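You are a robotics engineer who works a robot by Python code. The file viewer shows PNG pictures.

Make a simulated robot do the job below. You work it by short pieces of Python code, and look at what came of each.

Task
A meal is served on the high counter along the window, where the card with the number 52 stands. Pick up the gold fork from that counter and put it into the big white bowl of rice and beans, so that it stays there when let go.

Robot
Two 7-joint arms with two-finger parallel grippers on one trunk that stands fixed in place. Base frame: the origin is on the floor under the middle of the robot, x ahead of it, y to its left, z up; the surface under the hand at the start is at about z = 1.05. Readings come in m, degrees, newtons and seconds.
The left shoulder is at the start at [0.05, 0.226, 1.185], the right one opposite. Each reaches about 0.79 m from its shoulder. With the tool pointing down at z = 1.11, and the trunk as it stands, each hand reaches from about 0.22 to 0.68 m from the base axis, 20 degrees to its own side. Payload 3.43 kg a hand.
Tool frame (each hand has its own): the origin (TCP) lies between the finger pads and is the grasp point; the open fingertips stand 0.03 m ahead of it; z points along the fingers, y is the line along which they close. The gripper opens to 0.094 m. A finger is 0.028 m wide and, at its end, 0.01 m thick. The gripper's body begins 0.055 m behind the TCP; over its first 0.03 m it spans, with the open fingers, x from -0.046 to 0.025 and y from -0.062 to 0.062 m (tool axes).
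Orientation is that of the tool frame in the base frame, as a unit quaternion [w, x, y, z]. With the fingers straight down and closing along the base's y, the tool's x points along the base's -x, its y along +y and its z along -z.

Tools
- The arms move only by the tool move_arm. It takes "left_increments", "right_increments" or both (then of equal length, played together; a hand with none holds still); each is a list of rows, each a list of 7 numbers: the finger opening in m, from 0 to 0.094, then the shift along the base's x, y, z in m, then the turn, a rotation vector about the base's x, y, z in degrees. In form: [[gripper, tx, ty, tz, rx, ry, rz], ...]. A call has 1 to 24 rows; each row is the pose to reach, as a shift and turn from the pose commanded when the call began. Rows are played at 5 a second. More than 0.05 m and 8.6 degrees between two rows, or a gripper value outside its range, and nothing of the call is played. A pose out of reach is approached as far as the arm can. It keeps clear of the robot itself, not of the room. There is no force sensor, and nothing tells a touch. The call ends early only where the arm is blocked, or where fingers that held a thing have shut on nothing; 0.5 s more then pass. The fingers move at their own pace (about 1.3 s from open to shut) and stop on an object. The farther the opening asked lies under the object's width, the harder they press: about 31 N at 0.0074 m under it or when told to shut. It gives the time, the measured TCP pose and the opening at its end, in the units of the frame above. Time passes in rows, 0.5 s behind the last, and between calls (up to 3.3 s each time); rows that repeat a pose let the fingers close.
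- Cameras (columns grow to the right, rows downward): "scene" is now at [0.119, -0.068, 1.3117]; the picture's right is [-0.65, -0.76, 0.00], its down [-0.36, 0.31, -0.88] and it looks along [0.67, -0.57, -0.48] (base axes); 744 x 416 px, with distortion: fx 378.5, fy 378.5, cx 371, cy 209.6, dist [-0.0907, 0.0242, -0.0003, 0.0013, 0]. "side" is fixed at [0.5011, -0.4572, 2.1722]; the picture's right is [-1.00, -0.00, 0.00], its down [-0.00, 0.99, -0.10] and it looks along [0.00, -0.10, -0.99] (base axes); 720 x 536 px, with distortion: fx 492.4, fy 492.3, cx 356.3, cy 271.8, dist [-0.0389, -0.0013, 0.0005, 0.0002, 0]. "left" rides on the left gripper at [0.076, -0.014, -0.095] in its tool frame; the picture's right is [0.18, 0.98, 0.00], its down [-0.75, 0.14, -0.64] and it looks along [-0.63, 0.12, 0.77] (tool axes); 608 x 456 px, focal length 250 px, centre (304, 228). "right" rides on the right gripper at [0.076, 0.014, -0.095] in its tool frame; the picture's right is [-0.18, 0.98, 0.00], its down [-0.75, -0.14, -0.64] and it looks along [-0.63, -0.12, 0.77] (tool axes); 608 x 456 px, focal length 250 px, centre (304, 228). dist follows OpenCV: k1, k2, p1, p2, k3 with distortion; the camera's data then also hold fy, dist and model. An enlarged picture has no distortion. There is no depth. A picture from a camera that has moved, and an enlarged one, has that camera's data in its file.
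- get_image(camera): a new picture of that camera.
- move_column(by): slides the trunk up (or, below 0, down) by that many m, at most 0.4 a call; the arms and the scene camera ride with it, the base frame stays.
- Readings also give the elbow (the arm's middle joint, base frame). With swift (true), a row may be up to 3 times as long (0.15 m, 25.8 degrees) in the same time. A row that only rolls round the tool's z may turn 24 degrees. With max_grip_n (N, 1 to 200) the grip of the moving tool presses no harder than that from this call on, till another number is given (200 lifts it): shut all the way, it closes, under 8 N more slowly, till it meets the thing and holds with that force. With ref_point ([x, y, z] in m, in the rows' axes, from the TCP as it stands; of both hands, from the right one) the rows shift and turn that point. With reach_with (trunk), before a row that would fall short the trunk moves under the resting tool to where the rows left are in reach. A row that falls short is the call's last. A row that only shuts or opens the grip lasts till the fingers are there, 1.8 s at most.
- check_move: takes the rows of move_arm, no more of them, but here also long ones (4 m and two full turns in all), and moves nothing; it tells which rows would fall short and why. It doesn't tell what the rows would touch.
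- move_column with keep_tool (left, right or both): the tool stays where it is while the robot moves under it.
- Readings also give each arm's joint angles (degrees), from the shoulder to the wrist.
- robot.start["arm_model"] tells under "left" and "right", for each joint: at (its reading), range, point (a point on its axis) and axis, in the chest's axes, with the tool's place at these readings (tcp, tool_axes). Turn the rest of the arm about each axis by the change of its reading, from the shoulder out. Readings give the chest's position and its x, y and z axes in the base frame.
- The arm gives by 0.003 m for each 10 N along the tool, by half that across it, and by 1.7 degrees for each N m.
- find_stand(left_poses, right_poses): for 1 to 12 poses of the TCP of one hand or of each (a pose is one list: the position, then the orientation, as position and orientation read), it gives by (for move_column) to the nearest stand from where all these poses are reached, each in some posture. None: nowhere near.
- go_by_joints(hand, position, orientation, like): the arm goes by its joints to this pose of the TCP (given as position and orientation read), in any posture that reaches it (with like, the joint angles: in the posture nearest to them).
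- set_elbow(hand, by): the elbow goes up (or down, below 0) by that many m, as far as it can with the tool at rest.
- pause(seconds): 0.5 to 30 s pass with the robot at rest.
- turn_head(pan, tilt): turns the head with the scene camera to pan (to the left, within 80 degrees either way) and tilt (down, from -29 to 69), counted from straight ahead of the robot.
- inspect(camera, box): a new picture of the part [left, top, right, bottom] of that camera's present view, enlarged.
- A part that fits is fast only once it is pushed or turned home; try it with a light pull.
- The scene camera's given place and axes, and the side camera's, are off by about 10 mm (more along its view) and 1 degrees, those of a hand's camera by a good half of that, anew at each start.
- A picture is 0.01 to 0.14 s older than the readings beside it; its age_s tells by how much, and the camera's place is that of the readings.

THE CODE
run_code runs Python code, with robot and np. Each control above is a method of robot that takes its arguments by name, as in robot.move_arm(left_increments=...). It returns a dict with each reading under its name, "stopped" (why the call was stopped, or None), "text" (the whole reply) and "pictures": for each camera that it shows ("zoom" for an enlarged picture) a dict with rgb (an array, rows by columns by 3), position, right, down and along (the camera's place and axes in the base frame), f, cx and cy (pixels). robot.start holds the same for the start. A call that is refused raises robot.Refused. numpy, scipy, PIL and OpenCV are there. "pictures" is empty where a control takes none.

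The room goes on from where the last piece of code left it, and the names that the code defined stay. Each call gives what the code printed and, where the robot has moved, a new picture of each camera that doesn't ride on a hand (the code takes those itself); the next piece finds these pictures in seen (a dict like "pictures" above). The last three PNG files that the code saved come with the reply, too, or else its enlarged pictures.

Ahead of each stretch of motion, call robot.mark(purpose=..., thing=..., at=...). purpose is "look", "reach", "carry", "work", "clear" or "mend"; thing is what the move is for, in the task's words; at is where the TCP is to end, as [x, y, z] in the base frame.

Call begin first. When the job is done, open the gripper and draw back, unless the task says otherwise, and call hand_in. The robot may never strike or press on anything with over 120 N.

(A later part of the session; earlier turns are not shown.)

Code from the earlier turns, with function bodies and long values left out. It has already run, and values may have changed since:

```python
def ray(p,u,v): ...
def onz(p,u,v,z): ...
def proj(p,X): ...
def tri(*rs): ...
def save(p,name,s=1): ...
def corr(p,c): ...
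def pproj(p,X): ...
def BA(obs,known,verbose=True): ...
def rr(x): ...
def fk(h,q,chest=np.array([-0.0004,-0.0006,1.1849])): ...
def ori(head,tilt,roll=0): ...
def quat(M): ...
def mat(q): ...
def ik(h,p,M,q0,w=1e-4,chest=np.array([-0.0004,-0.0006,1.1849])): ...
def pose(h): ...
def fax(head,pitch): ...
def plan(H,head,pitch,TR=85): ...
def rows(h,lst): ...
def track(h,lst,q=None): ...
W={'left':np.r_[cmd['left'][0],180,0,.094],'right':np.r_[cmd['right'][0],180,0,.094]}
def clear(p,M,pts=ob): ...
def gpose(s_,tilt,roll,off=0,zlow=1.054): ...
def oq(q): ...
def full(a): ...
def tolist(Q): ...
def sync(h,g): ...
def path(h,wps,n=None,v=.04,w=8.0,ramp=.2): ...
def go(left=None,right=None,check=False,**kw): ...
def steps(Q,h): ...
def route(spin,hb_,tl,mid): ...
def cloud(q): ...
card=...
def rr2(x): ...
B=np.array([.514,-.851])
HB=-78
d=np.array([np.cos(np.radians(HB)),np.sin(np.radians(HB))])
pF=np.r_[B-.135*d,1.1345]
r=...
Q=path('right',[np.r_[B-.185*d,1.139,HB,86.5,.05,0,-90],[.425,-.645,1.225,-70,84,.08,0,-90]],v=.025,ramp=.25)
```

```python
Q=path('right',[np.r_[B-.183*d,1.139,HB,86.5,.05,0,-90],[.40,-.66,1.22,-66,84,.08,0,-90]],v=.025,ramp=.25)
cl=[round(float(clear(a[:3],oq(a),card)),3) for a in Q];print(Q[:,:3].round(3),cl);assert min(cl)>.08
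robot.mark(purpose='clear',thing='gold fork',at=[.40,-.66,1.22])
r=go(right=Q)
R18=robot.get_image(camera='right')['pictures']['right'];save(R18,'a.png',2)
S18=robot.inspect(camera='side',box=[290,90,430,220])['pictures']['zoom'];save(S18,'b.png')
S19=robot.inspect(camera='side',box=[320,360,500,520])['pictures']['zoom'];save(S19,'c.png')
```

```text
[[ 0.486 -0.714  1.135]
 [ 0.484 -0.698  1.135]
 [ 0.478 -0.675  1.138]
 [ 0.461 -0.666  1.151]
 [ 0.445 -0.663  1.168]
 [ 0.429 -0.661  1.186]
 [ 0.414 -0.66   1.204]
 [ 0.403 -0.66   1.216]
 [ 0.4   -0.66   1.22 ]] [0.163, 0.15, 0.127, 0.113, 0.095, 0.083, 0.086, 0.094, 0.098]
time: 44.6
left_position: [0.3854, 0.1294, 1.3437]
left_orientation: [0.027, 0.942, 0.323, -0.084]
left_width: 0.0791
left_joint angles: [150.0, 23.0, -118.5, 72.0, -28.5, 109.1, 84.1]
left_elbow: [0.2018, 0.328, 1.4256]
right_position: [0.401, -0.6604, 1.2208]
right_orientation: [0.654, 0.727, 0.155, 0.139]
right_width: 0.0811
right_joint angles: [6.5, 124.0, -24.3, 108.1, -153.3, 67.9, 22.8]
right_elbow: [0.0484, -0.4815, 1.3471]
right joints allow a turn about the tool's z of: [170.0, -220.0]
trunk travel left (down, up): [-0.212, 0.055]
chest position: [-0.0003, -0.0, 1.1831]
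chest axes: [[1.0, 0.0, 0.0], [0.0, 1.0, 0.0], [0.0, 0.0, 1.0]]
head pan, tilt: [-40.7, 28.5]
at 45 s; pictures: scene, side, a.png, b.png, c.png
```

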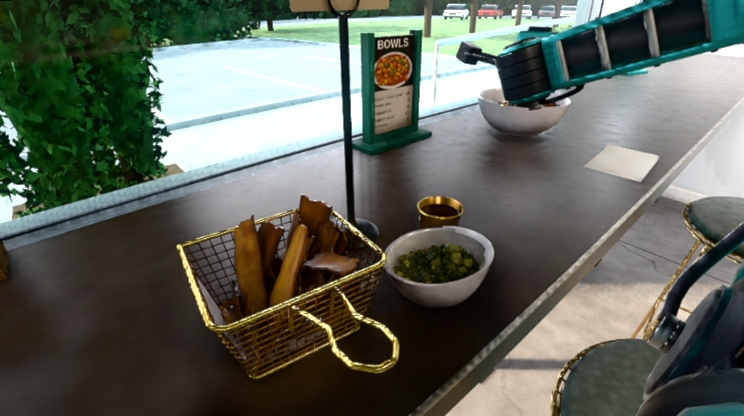

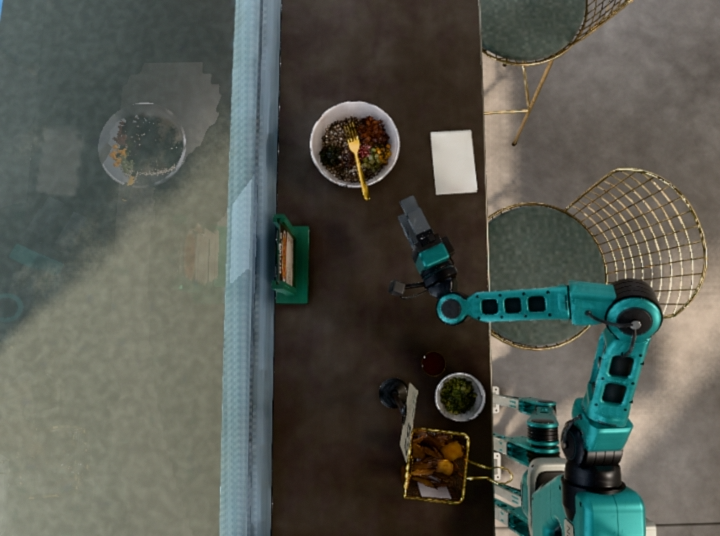

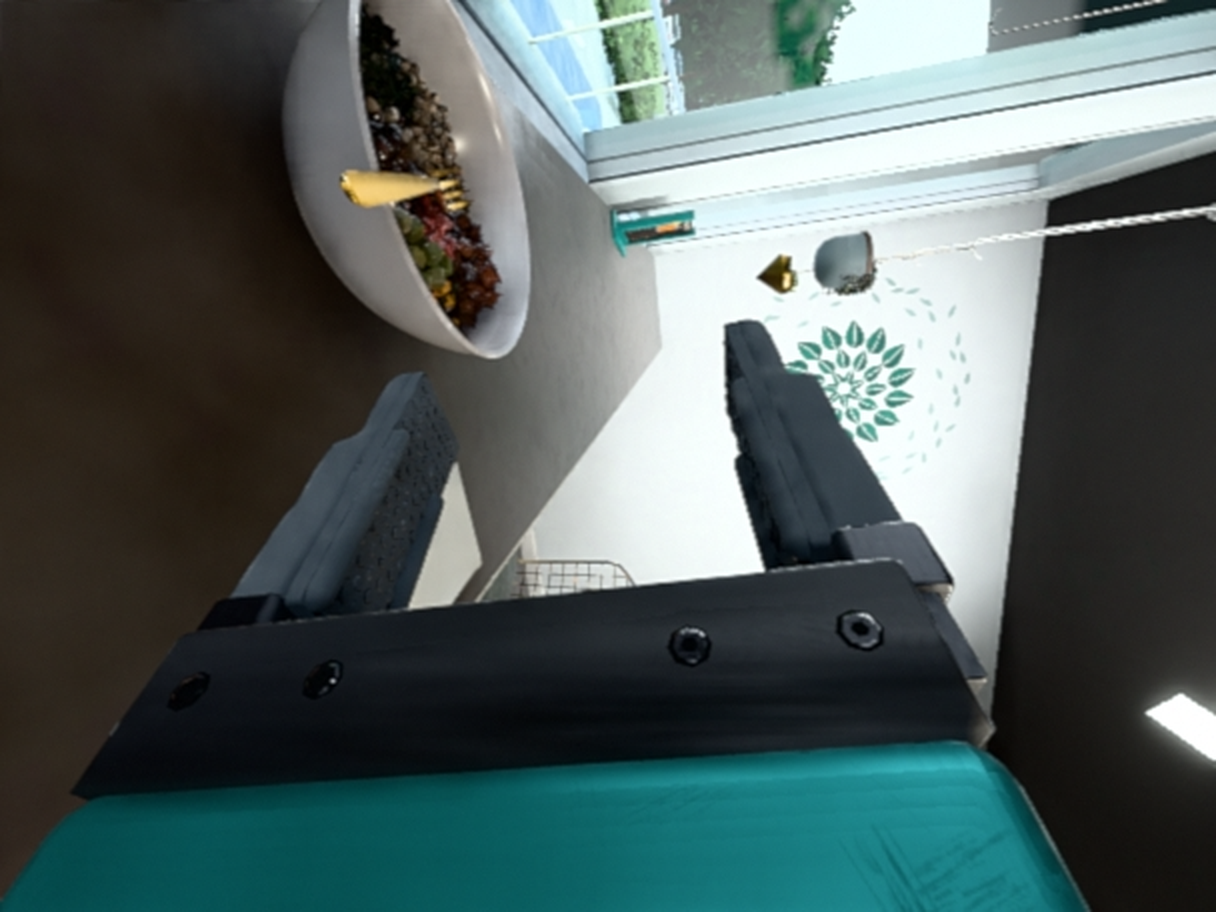

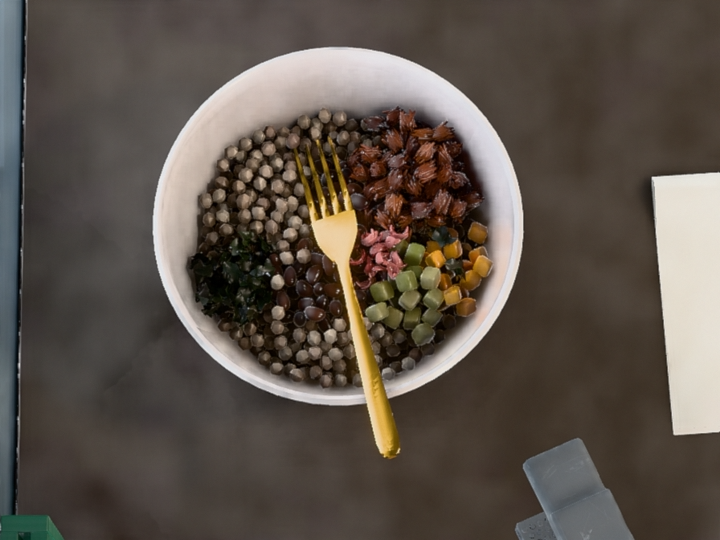

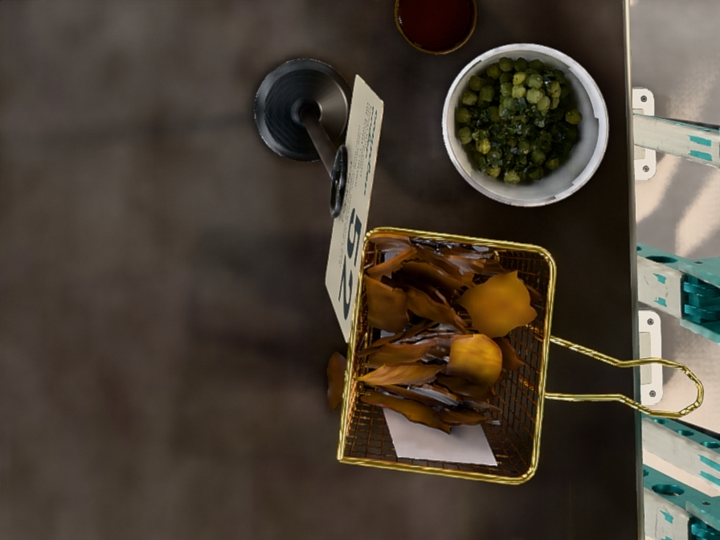

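Request:
hand_in()

```text
Handed in.
```

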